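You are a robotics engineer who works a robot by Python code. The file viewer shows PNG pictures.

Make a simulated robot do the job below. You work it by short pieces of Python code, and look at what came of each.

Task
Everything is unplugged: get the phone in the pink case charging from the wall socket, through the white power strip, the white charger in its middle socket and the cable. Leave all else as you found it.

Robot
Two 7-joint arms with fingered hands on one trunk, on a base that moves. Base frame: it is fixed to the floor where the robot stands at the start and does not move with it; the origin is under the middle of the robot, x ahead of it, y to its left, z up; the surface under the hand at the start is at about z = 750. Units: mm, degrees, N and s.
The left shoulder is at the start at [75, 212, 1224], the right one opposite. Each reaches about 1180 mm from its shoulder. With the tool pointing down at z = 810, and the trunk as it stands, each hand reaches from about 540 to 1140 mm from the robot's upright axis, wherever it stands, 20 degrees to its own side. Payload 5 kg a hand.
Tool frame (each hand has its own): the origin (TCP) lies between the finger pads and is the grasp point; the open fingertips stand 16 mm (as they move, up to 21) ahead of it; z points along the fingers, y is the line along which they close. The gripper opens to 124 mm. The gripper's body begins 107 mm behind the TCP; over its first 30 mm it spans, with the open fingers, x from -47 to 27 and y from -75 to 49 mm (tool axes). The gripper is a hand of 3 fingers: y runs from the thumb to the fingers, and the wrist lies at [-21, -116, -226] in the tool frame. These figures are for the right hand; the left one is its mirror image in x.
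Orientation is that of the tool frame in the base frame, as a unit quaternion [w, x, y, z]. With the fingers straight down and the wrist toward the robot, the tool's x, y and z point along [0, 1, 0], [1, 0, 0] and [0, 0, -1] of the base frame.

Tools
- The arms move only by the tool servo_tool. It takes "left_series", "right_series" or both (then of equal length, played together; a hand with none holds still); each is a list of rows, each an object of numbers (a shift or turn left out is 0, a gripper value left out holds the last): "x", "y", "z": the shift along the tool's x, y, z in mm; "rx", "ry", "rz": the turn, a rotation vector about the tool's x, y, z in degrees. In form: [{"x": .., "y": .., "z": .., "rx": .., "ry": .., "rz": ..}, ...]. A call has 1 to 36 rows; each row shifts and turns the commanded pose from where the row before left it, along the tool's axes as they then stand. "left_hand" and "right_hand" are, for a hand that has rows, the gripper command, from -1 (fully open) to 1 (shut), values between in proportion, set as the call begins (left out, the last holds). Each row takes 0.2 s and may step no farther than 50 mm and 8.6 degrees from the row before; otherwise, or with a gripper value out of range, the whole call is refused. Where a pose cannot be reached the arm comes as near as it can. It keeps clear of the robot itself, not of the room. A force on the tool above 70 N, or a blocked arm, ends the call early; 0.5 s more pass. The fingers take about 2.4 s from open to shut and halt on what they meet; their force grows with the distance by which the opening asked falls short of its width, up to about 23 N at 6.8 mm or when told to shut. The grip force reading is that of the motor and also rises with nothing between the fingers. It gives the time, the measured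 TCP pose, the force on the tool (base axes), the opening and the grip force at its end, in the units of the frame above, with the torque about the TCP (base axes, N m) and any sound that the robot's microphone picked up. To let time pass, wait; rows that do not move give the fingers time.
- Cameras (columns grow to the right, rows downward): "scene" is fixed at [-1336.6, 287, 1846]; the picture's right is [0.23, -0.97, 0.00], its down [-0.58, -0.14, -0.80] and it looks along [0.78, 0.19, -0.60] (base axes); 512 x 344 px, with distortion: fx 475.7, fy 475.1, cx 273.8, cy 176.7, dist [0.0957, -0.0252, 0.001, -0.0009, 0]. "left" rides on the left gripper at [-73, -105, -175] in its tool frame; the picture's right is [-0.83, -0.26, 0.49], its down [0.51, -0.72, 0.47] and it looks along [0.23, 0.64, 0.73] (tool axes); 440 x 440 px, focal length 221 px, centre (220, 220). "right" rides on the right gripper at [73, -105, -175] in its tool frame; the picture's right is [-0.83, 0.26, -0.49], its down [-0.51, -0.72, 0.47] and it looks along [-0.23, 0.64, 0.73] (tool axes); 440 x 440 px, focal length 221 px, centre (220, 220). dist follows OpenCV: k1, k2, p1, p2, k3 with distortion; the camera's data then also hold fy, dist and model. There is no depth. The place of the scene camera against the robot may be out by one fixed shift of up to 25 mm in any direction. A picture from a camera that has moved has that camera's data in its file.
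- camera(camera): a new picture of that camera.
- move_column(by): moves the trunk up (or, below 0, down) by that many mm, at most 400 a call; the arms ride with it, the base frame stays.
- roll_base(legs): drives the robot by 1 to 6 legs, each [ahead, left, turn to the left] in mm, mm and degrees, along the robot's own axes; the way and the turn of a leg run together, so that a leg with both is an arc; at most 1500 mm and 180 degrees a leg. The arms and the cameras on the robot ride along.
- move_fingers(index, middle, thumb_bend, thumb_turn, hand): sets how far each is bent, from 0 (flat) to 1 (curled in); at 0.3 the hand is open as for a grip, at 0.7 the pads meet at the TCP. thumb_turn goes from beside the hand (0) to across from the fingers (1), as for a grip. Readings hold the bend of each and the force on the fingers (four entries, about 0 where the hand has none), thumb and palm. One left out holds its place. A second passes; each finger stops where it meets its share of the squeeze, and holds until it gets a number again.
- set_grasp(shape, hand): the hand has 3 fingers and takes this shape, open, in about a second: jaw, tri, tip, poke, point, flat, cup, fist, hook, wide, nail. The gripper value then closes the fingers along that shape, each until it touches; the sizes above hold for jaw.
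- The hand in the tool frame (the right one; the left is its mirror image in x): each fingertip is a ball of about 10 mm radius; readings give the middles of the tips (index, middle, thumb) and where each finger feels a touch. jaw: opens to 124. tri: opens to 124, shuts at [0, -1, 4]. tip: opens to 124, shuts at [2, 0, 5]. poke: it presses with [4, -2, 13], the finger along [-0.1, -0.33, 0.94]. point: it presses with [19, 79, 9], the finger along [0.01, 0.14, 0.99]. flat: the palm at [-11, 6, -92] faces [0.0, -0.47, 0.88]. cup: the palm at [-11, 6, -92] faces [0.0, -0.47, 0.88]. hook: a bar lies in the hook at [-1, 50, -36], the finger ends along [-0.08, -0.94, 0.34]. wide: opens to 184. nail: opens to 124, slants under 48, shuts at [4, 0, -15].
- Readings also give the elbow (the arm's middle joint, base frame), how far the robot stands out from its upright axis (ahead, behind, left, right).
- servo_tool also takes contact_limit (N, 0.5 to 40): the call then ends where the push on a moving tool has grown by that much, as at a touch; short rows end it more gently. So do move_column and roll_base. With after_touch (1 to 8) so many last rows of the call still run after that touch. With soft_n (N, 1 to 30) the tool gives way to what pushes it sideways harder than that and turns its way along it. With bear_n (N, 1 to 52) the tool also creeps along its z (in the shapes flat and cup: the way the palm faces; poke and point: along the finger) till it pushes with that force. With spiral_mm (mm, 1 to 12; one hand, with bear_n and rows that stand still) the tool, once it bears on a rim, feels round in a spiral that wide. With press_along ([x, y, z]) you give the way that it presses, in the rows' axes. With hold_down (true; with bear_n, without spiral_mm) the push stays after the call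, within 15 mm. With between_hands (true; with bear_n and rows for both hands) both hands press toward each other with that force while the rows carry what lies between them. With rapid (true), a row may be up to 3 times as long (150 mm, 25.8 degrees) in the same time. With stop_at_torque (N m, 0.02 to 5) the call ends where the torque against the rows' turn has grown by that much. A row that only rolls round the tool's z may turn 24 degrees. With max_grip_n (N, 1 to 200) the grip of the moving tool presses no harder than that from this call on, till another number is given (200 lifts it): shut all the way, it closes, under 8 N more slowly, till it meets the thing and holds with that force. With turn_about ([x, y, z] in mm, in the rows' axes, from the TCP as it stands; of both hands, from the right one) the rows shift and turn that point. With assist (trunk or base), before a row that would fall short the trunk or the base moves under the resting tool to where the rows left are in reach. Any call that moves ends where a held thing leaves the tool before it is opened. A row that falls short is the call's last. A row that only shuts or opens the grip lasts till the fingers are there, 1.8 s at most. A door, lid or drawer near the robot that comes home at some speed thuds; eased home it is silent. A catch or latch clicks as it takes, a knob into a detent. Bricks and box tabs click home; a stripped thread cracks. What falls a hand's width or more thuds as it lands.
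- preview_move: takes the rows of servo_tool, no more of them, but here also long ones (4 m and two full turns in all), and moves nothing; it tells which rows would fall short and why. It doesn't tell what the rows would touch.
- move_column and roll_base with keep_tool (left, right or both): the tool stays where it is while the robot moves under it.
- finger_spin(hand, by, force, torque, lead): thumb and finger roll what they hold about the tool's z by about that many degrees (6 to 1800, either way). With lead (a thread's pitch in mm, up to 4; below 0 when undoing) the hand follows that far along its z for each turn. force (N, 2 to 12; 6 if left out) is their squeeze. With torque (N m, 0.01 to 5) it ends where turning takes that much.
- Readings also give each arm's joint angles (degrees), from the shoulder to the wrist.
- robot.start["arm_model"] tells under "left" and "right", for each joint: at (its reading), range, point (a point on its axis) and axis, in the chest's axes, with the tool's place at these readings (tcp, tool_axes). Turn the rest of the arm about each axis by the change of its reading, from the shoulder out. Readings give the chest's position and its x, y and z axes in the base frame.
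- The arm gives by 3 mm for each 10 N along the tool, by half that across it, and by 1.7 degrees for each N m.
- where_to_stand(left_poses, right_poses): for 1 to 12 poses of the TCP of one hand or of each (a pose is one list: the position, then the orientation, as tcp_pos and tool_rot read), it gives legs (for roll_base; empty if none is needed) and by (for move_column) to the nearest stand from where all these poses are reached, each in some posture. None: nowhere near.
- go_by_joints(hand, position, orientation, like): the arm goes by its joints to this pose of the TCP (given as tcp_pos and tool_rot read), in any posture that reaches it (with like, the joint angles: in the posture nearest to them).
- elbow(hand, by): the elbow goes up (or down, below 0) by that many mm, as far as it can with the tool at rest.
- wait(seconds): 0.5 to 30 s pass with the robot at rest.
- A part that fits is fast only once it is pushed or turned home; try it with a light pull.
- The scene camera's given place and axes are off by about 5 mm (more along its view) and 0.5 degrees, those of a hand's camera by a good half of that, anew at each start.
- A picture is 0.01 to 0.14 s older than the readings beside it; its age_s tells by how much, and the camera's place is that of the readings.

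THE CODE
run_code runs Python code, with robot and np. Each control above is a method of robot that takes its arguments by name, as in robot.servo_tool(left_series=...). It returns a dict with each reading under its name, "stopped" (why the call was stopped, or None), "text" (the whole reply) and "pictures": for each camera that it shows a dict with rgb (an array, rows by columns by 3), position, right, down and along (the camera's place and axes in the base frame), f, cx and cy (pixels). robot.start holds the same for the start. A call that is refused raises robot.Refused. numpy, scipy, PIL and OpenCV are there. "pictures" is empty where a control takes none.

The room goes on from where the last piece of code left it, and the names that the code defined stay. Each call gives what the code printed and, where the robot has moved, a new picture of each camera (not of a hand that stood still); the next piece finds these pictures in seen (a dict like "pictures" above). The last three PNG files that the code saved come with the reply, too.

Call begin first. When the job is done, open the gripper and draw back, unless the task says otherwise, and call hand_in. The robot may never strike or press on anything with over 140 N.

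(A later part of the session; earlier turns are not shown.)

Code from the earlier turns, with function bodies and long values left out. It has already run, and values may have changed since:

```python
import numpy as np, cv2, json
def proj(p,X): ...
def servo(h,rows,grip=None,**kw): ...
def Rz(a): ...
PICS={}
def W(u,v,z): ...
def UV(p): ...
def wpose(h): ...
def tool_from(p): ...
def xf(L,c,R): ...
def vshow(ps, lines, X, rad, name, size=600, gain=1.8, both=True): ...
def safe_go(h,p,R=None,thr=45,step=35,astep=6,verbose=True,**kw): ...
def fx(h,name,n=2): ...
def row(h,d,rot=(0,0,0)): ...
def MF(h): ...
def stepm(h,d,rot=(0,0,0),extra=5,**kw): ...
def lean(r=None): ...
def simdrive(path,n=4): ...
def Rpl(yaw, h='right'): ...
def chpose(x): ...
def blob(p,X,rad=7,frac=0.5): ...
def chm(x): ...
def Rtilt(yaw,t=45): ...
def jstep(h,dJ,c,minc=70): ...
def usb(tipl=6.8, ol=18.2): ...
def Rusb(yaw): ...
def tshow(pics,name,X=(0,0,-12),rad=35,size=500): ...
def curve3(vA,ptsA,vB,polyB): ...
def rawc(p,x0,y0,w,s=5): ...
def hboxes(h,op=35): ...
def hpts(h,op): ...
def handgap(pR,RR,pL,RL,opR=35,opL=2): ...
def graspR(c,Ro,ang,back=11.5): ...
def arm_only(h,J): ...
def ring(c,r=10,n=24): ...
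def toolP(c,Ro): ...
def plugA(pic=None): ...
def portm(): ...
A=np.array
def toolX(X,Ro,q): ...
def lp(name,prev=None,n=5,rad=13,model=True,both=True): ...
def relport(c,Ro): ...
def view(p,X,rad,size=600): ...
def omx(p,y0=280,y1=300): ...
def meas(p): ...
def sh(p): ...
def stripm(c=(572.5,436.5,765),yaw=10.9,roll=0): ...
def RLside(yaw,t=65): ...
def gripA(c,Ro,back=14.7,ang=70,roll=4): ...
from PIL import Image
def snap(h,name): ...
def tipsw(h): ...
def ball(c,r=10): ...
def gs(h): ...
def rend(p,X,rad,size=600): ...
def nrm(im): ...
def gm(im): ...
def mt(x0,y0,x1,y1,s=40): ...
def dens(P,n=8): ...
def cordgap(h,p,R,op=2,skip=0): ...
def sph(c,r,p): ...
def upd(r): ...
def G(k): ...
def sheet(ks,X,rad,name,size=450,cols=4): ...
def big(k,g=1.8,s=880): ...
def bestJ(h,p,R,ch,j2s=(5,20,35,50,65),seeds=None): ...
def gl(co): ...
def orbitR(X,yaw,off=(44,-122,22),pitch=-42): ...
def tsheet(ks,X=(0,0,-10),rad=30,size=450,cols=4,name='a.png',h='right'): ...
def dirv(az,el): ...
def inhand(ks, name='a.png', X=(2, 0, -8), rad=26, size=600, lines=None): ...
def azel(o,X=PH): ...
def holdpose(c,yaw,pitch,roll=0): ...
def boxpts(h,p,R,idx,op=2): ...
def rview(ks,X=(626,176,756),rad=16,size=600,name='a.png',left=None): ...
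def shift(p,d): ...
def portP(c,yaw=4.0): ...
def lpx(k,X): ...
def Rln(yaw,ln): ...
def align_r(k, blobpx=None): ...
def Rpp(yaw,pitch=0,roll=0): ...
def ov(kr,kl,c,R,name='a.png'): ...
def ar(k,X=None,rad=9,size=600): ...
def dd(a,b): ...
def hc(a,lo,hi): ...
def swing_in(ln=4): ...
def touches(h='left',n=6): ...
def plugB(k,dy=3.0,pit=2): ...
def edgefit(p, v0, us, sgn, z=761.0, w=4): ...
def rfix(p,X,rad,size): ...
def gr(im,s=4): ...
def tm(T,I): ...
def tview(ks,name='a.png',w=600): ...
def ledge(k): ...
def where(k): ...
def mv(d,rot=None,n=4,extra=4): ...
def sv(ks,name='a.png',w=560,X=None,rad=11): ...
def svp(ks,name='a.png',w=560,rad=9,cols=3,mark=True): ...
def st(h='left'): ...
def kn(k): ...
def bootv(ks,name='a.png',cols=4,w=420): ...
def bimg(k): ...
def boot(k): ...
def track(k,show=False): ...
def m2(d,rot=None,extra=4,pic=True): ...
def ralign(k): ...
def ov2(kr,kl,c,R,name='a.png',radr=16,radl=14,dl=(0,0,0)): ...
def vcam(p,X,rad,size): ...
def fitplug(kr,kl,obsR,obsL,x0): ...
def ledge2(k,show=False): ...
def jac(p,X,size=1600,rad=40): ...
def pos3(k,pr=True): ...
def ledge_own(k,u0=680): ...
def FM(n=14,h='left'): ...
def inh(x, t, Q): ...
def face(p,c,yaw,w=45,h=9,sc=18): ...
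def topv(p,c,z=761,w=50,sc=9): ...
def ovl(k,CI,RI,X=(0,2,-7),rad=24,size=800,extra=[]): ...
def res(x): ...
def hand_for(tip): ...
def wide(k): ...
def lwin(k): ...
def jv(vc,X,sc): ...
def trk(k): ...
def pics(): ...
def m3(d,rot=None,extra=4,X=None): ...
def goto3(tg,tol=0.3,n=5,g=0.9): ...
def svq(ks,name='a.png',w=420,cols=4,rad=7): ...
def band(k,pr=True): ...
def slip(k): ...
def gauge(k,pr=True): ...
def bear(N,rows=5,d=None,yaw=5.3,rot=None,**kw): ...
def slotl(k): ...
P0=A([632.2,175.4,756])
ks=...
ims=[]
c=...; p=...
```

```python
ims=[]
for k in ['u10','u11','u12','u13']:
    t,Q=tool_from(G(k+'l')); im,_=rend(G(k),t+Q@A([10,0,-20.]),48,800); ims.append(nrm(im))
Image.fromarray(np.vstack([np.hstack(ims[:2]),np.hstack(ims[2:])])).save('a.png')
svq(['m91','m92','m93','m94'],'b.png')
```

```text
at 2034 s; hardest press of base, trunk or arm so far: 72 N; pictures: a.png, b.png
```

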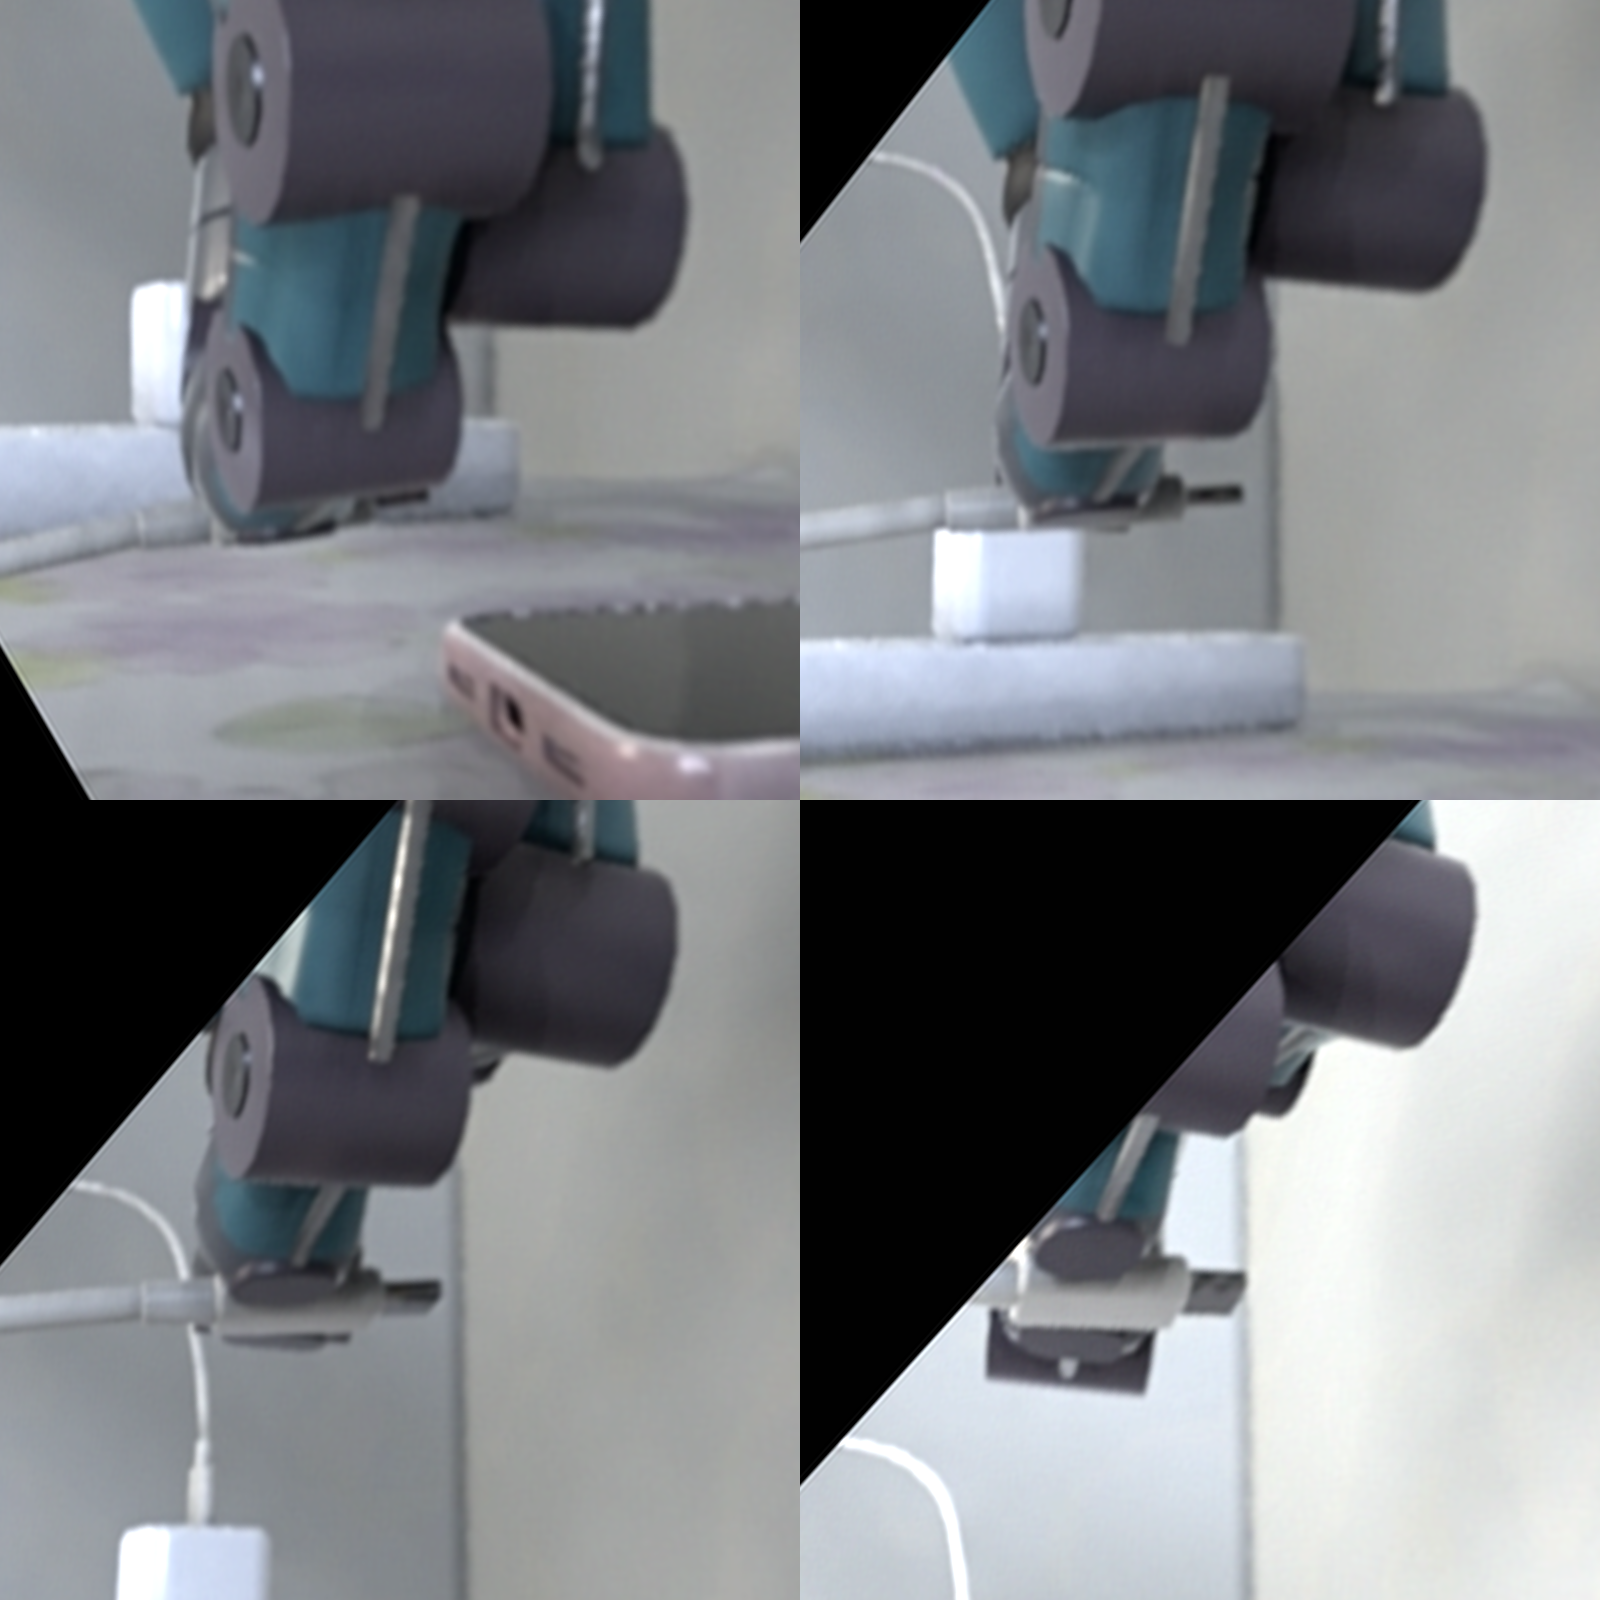

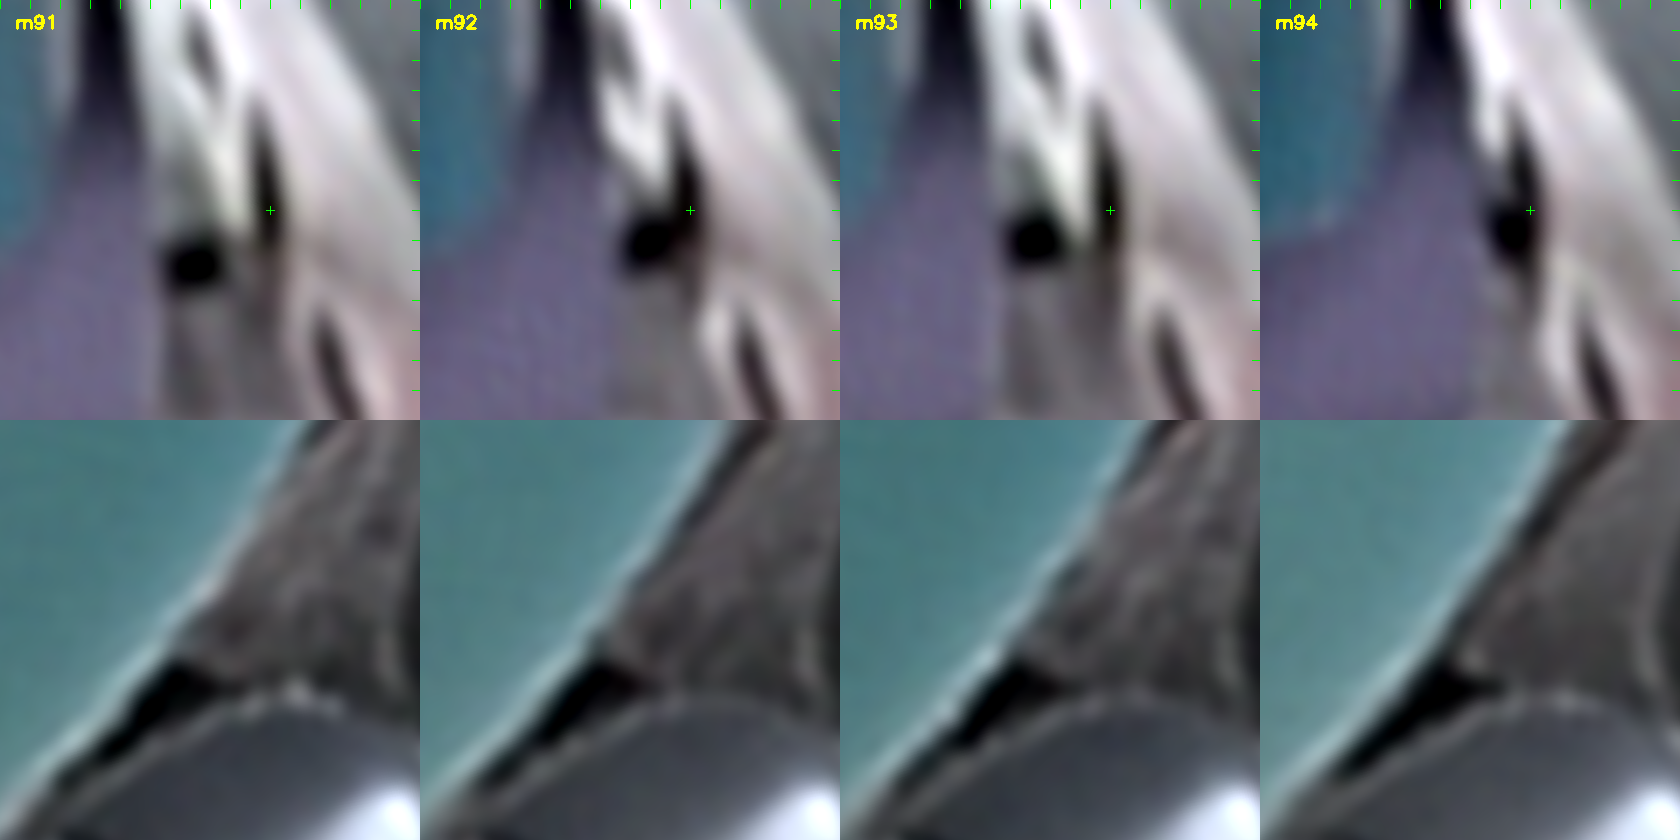

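```python
for k in ['b19','b20','b21','t29','t30','t31','b22','b23','b24']:
    t,Q=tool_from(G(k)); print(k,t.round(1),round(np.degrees(np.arctan2(Q[1,0],Q[0,0])),1))
p,R=wpose('left')
r=servo('left',[row('left',(-3,0,5))]*4+[{}]*2,contact_limit=4); print(wpose('left')[0],r['stopped'])
ok=safe_go('left',A([560,140,775.]),Rln(22,2),thr=-15,step=14,astep=4,contact_limit=5)
ok=safe_go('left',A([484,78,765.]),Rln(42,0),thr=-15,step=14,astep=4,contact_limit=5)
fx('left','w10',3); Image.fromarray(big('w10',1.5)).save('a.png'); st()
inhand(['t30','t31','b22'],'b.png',X=(0,0,-6),rad=26,size=600)
```

```text
b19 [511.5 108.  787.4] 39.9
b20 [519.   59.1 785.8] 9.8
b21 [489.  123.9 786.6] 71.8
t29 [479.7  73.2 761.4] 40.8
t30 [483.2  74.7 755. ] 40.3
t31 [482.5  74.5 754.7] 40.3
b22 [482.4  74.7 746.5] 40.8
b23 [484.6  72.  748.3] 40.8
b24 [483.6  73.5 758.2] 40.9
[609.36 174.54 769.6 ] None
left uvz [561.55 141.53 775.5 ] F [0.06 0.73 0.1 ] M [0.0, -0.04, -0.01] w 0.0 g 9.8 stop: None
    err [1.55 1.53 0.5 ] [ 0.03  0.08 -0.2 ] J [88.7, 53.2, -99.4, 103.4, 87.3, -32.8, -24.1] elbow [ 290.54  572.11 1180.8 ]
    clear [(49, 'arc', 'fore'), (94, 'table', 'hand'), (96, 'phone', 'hand')] worst arm 25 arm-arm (88, 'hand', 'hand')
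left uvz [482.61  76.15 765.7 ] F [-0.07 -0.19  0.  ] M [-0.04, 0.0, 0.01] w 0.0 g 9.2 stop: None
    err [-1.39 -1.85  0.7 ] [-0.25  0.07  0.27] J [75.0, 52.8, -91.2, 119.7, 35.3, -42.9, 34.5] elbow [ 257.48  570.42 1118.3 ]
    clear [(69, 'arc', 'fore'), (84, 'table', 'hand'), (148, 'phone', 'hand')] worst arm 55 arm-arm (111, 'hand', 'cam')
  w 0.0 grip None {'gripper_force': 9.2, 'bend': [0.75, 1.0, 0.53, 1.0], 'finger forces': [14.4, 0.0, 0.1, 0.0, 10.9, 0.0], 'fingertips': [[-5.3, 9.2, -12.6], [11.6, -3.0, -69.4], [-2.6, -11.2, -17.5]], 'touch': [[-2.7, 2.7, -6.8], None, [-3.2, -3.0, -12.7]]}
at 2048 s; hardest press of base, trunk or arm so far: 72 N; pictures: scene, left, a.png, b.png
```

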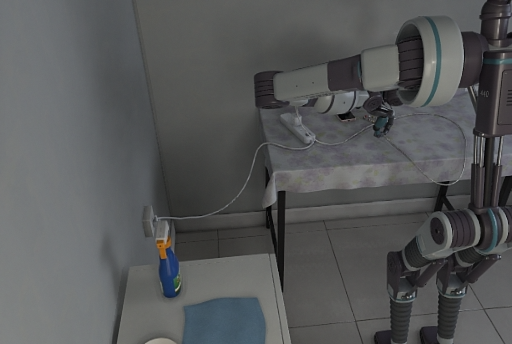

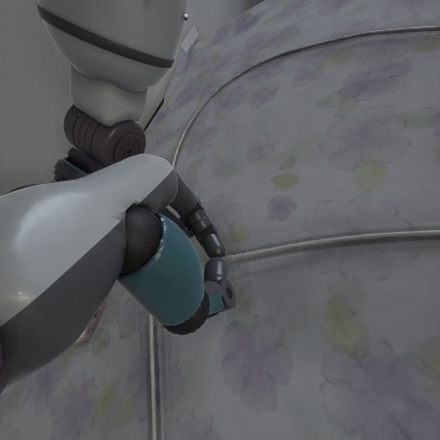

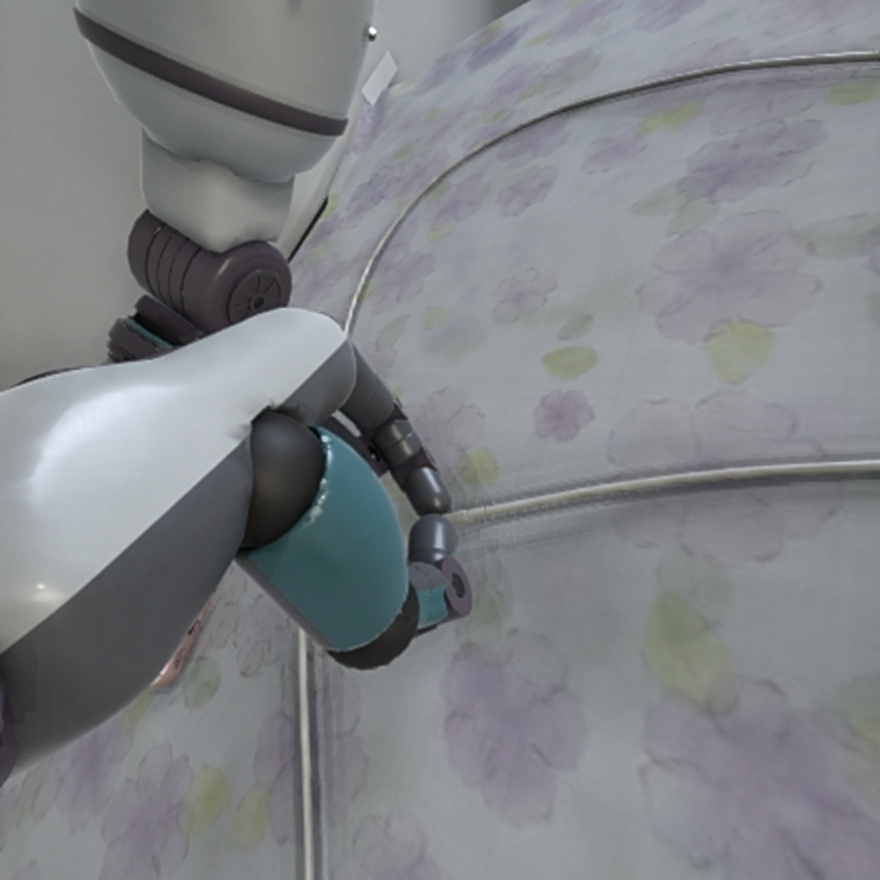

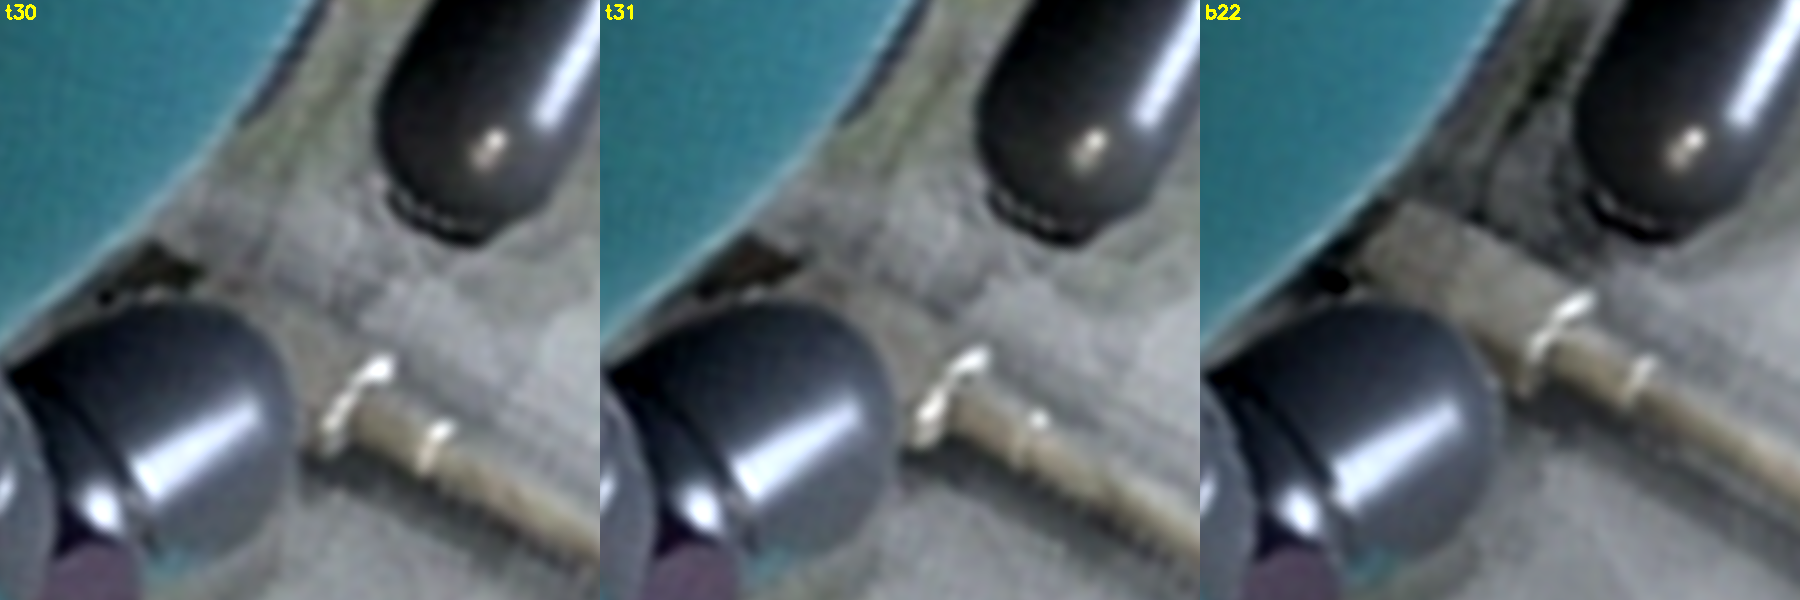

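```python
ok=safe_go('left',A([503,95,755.]),Rln(42,0),thr=-15,step=10,astep=4,contact_limit=4)
r=servo('left',[row('left',(0,0,-1.5))]*8,contact_limit=2); print(wpose('left')[0],r['stopped'])
r=servo('left',[{}]*6,grip=0.66); print(r['left_width'])
r=servo('left',[row('left',(0,0,3))]*3+[{}]*4); print(wpose('left')[0],MF('left'))
fx('left','w11',6); Image.fromarray(big('w11',1.5)).save('a.png'); st()
inhand(['t31','w11'],'b.png',X=(0,0,-3),rad=30,size=800)
```

```text
left uvz [504.11  96.96 755.9 ] F [ 0.24 -0.51 -0.2 ] M [-0.02, -0.0, -0.01] w 0.0 g 9.3 stop: None
    err [1.11 1.96 0.9 ] [ 0.    0.   -0.04] J [76.0, 53.4, -91.8, 116.3, 38.6, -39.8, 30.6] elbow [ 260.44  576.37 1123.4 ]
    clear [(51, 'arc', 'fore'), (74, 'table', 'hand'), (123, 'phone', 'hand')] worst arm 52 arm-arm (98, 'hand', 'cam')
[504.7   95.67 748.9 ] stopped in row 7 (left hand): the force on the tool changed by as much as was asked; the commanded pose now lies on the row's line, as far along as the tool got
21.9
[505.78  95.7  757.3 ] [ 0.08 -0.08  0.45]
  w 21.9 grip None {'gripper_force': 0.1, 'bend': [0.72, 0.93, 0.5, 1.0], 'finger forces': [0.0, 0.1, 0.0, 0.0, 0.1, 0.0], 'fingertips': [[-5.0, 20.6, -13.8], [13.4, -3.7, -57.0], [-3.1, -20.8, -16.6]]}
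at 2057 s; hardest press of base, trunk or arm so far: 72 N; pictures: scene, left, a.png, b.png
```

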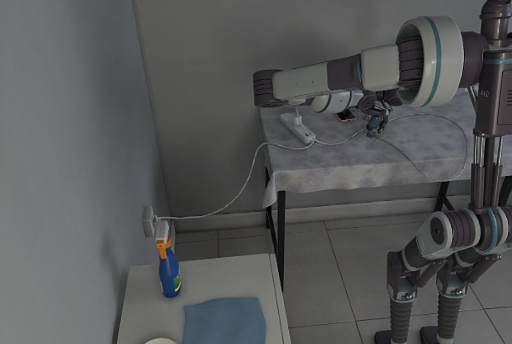

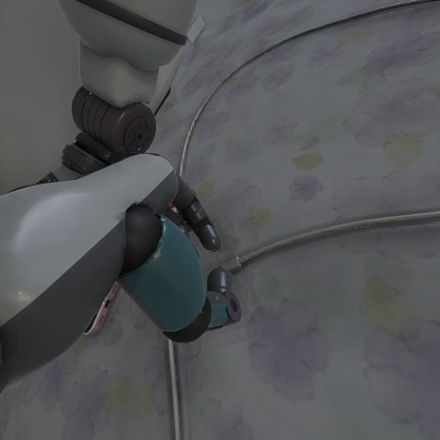

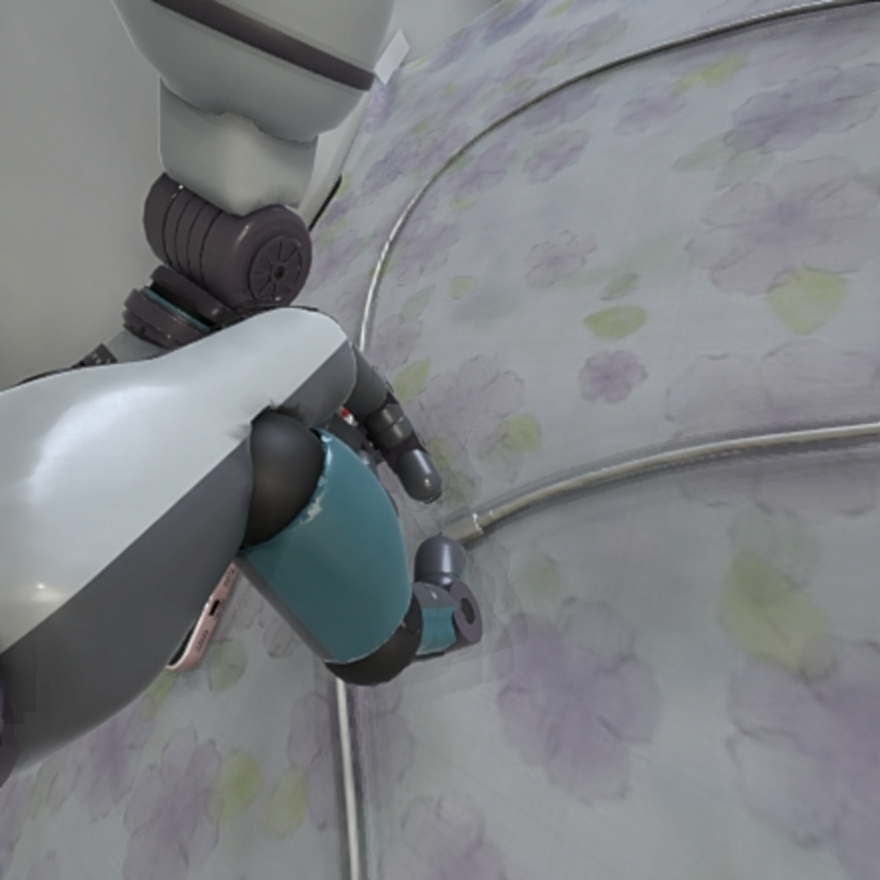

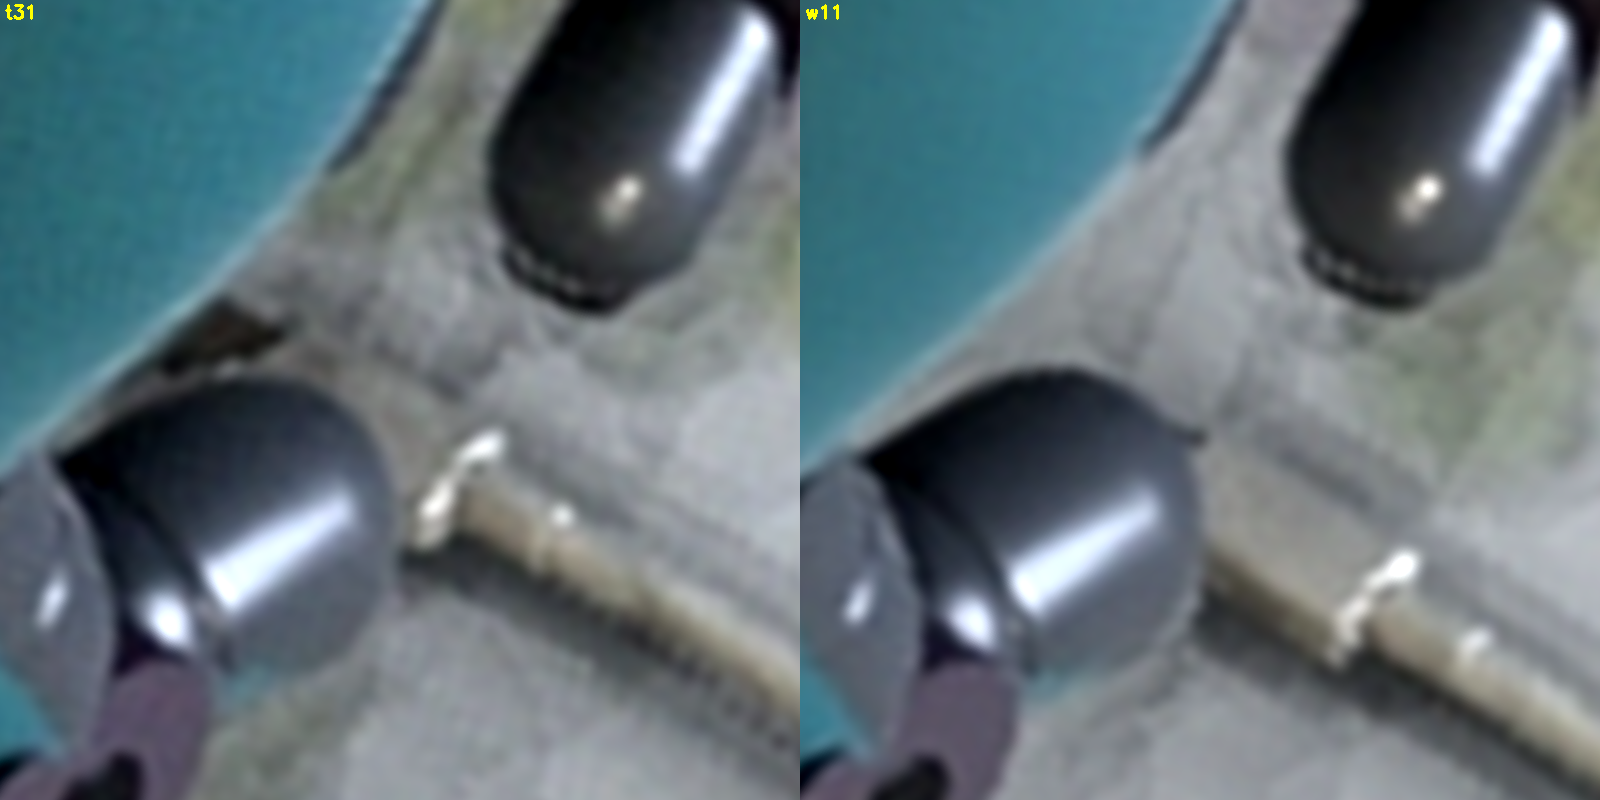

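```python
F=stepm('left',Rz(41)@A([-12,0,0])+A([0,0,-1.5]),extra=4)
fx('left','w12',8); t,Q=tool_from(G('w12')); print(t,np.degrees(np.arctan2(Q[1,0],Q[0,0])))
c0=t+Q@A([12,-1,0.]); c0[2]=752.7
vs=vshow([G('w12')],xf(usb(7.0),c0,Rpp(42)),c0-Rz(42)@A([14,0,0]),26,'a.png',size=900,gain=None,both=True)
```

```text
[494.67  88.2  755.8 ] F [-0.23 -0.31  0.37] M [0.01, -0.01, -0.01] 21.9  
[494.63  88.31 755.31] 41.923613118367506
at 2058 s; hardest press of base, trunk or arm so far: 72 N; pictures: scene, left, a.png
```

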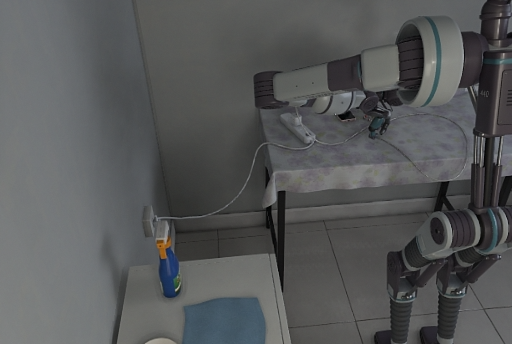

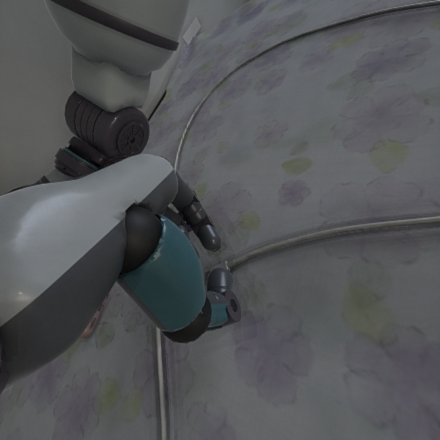

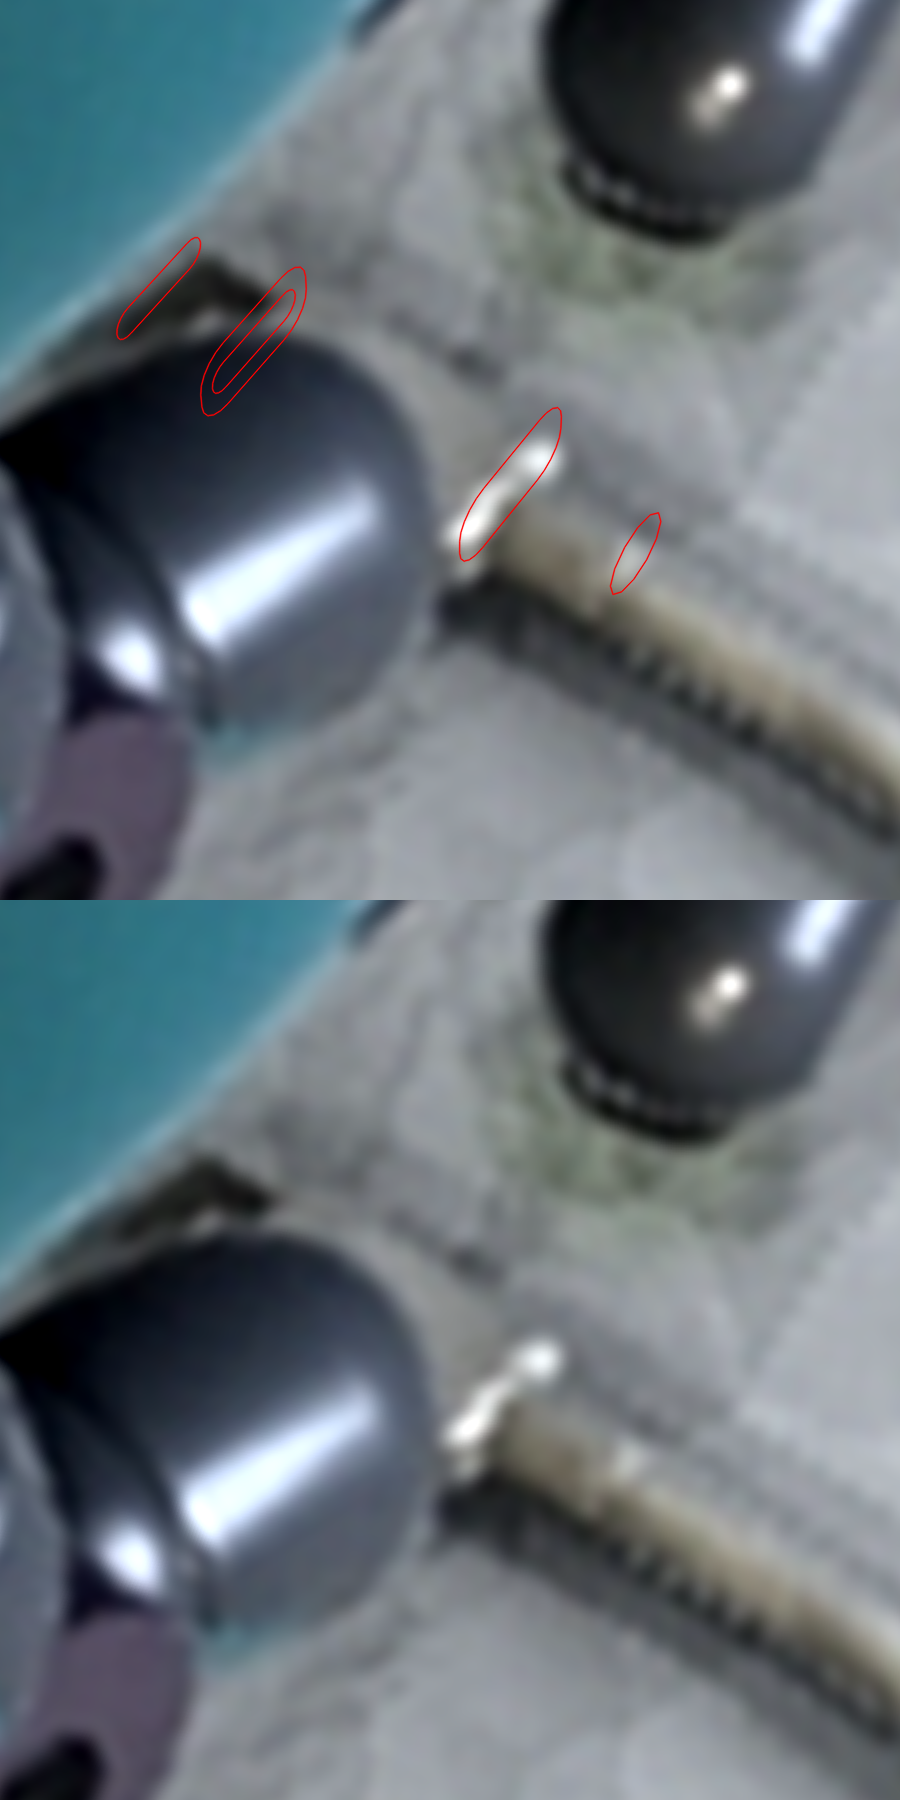

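```python
F=stepm('left',Rz(42)@A([-1.8,0.8,-5]),extra=3)
r=servo('left',[row('left',(0,0,-1.0))]*7,contact_limit=1.5); print(wpose('left')[0],r['stopped'])
r=servo('left',[{}]*3); print(MF('left'))
fx('left','w13',8)
inhand(['b22','w13'],'b.png',X=(0,0,-6),rad=26,size=800)
```

```text
[494.58  87.38 750.  ] F [-0.1  -0.35 -0.21] M [0.02, -0.02, -0.02] 21.9  
[492.94  87.57 745.7 ] stopped in row 7 (left hand): the force on the tool changed by as much as was asked; the commanded pose now lies on the row's line, as far along as the tool got
[0.07 0.65 1.36]
at 2061 s; hardest press of base, trunk or arm so far: 72 N; pictures: scene, left, b.png
```

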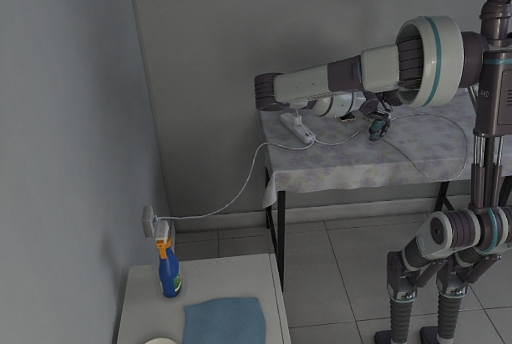

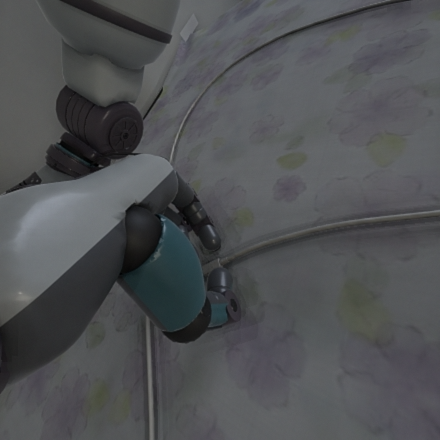

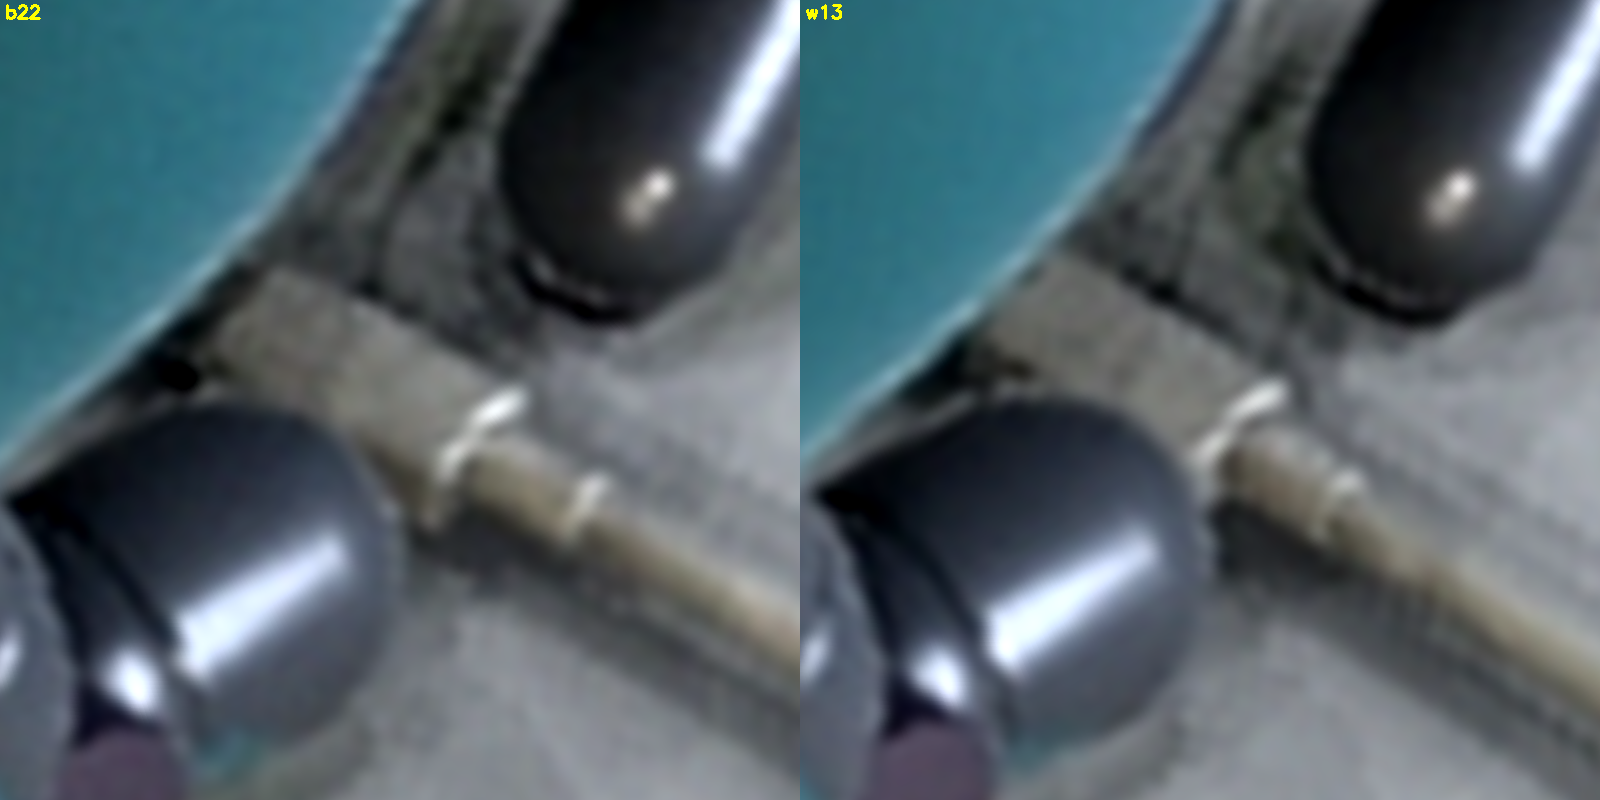

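```python
B22=gr(rend(dict(G('w13'),rgb=G('b22')['rgb']),tool_from(G('w13'))[0]+A([0,0,6.]),26,800)[0])
def pickoff(k):
    I=gr(rend(dict(G('w13'),rgb=G(k)['rgb']),tool_from(G('w13'))[0]+A([0,0,6.]),26,800)[0]); x0,y0,x1,y1=425,370,640,560; m=110
    i,j,c=tm(B22[y0:y1,x0:x1],I[y0-m:y1+m,x0-m:x1+m]); d=A([i-m,j-m])/15.4; ab=np.linalg.solve([[-0.78,-0.63],[-0.5,0.63]],d); print(k,'plug fwd,left vs good pick',ab.round(2),round(c,2)); return ab
pickoff('w13')
F=stepm('left',(0,0,2),extra=2)
F=stepm('left',Rz(42)@A([1.2,1.0,0]),extra=2)
r=servo('left',[row('left',(0,0,-0.8))]*7,contact_limit=1.5); print(wpose('left')[0],r['stopped'])
r=servo('left',[{}]*3); print(MF('left'))
fx('left','w14',8); pickoff('w14')
inhand(['b22','w14'],'b.png',X=(0,0,-6),rad=26,size=800)
```

```text
w13 plug fwd,left vs good pick [2.49 1.25] 0.83
[494.62  88.65 748.1 ] F [0.31 0.   0.16] M [0.03, 0.02, 0.03] 21.4  
[492.59  89.51 748.1 ] F [-0.14 -0.47 -0.14] M [-0.03, 0.01, 0.0] 21.9  
[494.62  87.79 745.5 ] stopped in row 5 (left hand): the force on the tool changed by as much as was asked; the commanded pose now lies on the row's line, as far along as the tool got
[-0.22  0.23  1.4 ]
w14 plug fwd,left vs good pick [ 1.22 -0.17] 0.82
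at 2065 s; hardest press of base, trunk or arm so far: 72 N; pictures: scene, b.png
```

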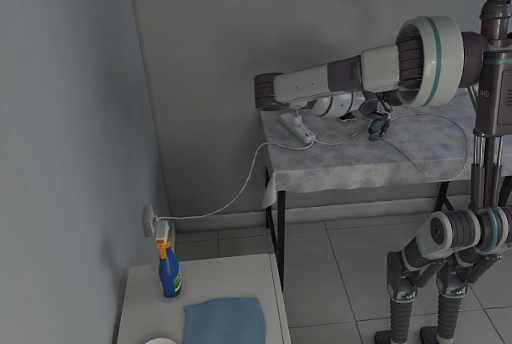

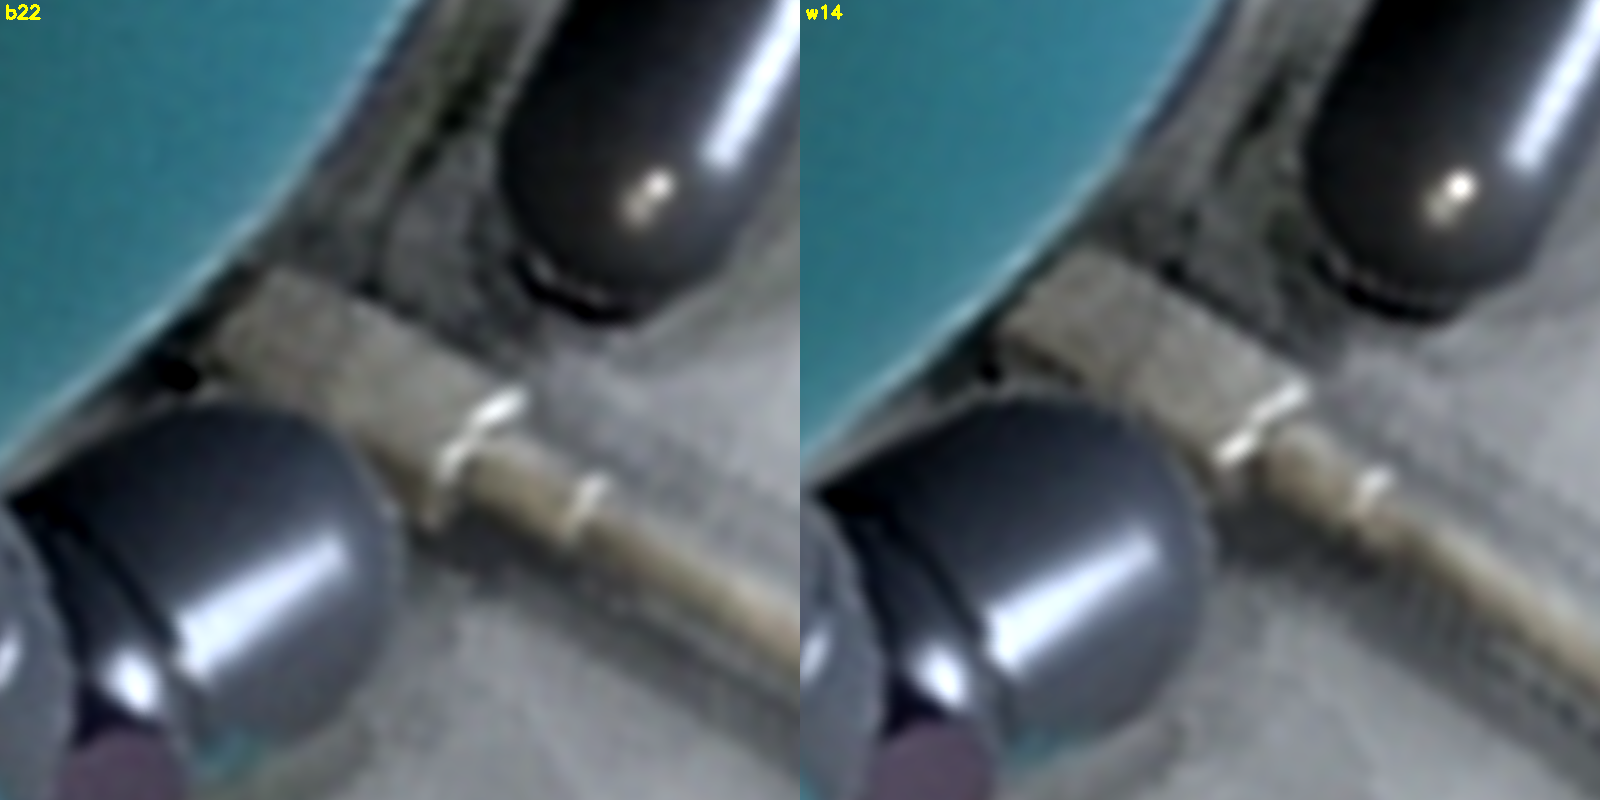

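```python
r=servo('left',[{}]*10,grip=1,max_grip_n=5,bear_n=3); print(r['stopped'],MF('left')); st()
r=servo('left',[{}]*4,bear_n=3); st()
r=servo('left',[row('left',(0,0,4))]*3+[{}]*3); print(wpose('left')[0],MF('left')); touches(); fx('left','w15',6)
r=servo('left',[{}]*6,grip=1,max_grip_n=10); st(); touches(); fx('left','w16',6)
inhand(['b24','w15','w16'],'b.png',X=(0,0,-6),rad=26,size=600)
```

```text
None [0.7  0.17 3.1 ]
  w 1.8 grip None {'gripper_force': 4.6, 'bend': [0.75, 1.0, 0.5, 1.0], 'finger forces': [6.4, 0.0, 0.0, 0.1, 6.6, 0.1], 'fingertips': [[-6.4, 10.1, -13.6], [12.7, -3.8, -69.3], [-2.4, -15.1, -15.5]], 'touch': [[0.5, 3.1, -6.4], None, [-1.1, -7.1, -6.4]]}
  w 1.8 grip None {'gripper_force': 5.2, 'bend': [0.75, 1.0, 0.5, 1.0], 'finger forces': [6.2, 0.1, 0.0, 0.1, 6.6, 0.0], 'fingertips': [[-6.4, 10.1, -13.6], [12.7, -3.8, -69.3], [-2.4, -15.1, -15.5]], 'touch': [[-0.4, 2.9, -5.9], None, [-0.9, -6.7, -6.9]]}
[494.63  88.96 755.7 ] [0.49 0.04 0.09]
touch [[0.0, 3.1, -6.1], [-1.0, -7.3, -5.7]] roll -1.8 w 1.4
  w 1.1 grip None {'gripper_force': 9.8, 'bend': [0.75, 1.0, 0.5, 1.0], 'finger forces': [9.5, 0.0, 0.1, 0.1, 10.0, 0.0], 'fingertips': [[-6.4, 10.1, -13.6], [13.1, -1.6, -70.7], [-2.4, -15.1, -15.5]], 'touch': [[0.5, 2.3, -6.2], None, [1.2, -7.4, -6.4]]}
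touch [[0.1, 2.9, -6.2], [0.9, -6.9, -6.0]] roll -1.6 w 1.1
at 2076 s; hardest press of base, trunk or arm so far: 72 N; pictures: scene, left, b.png
```

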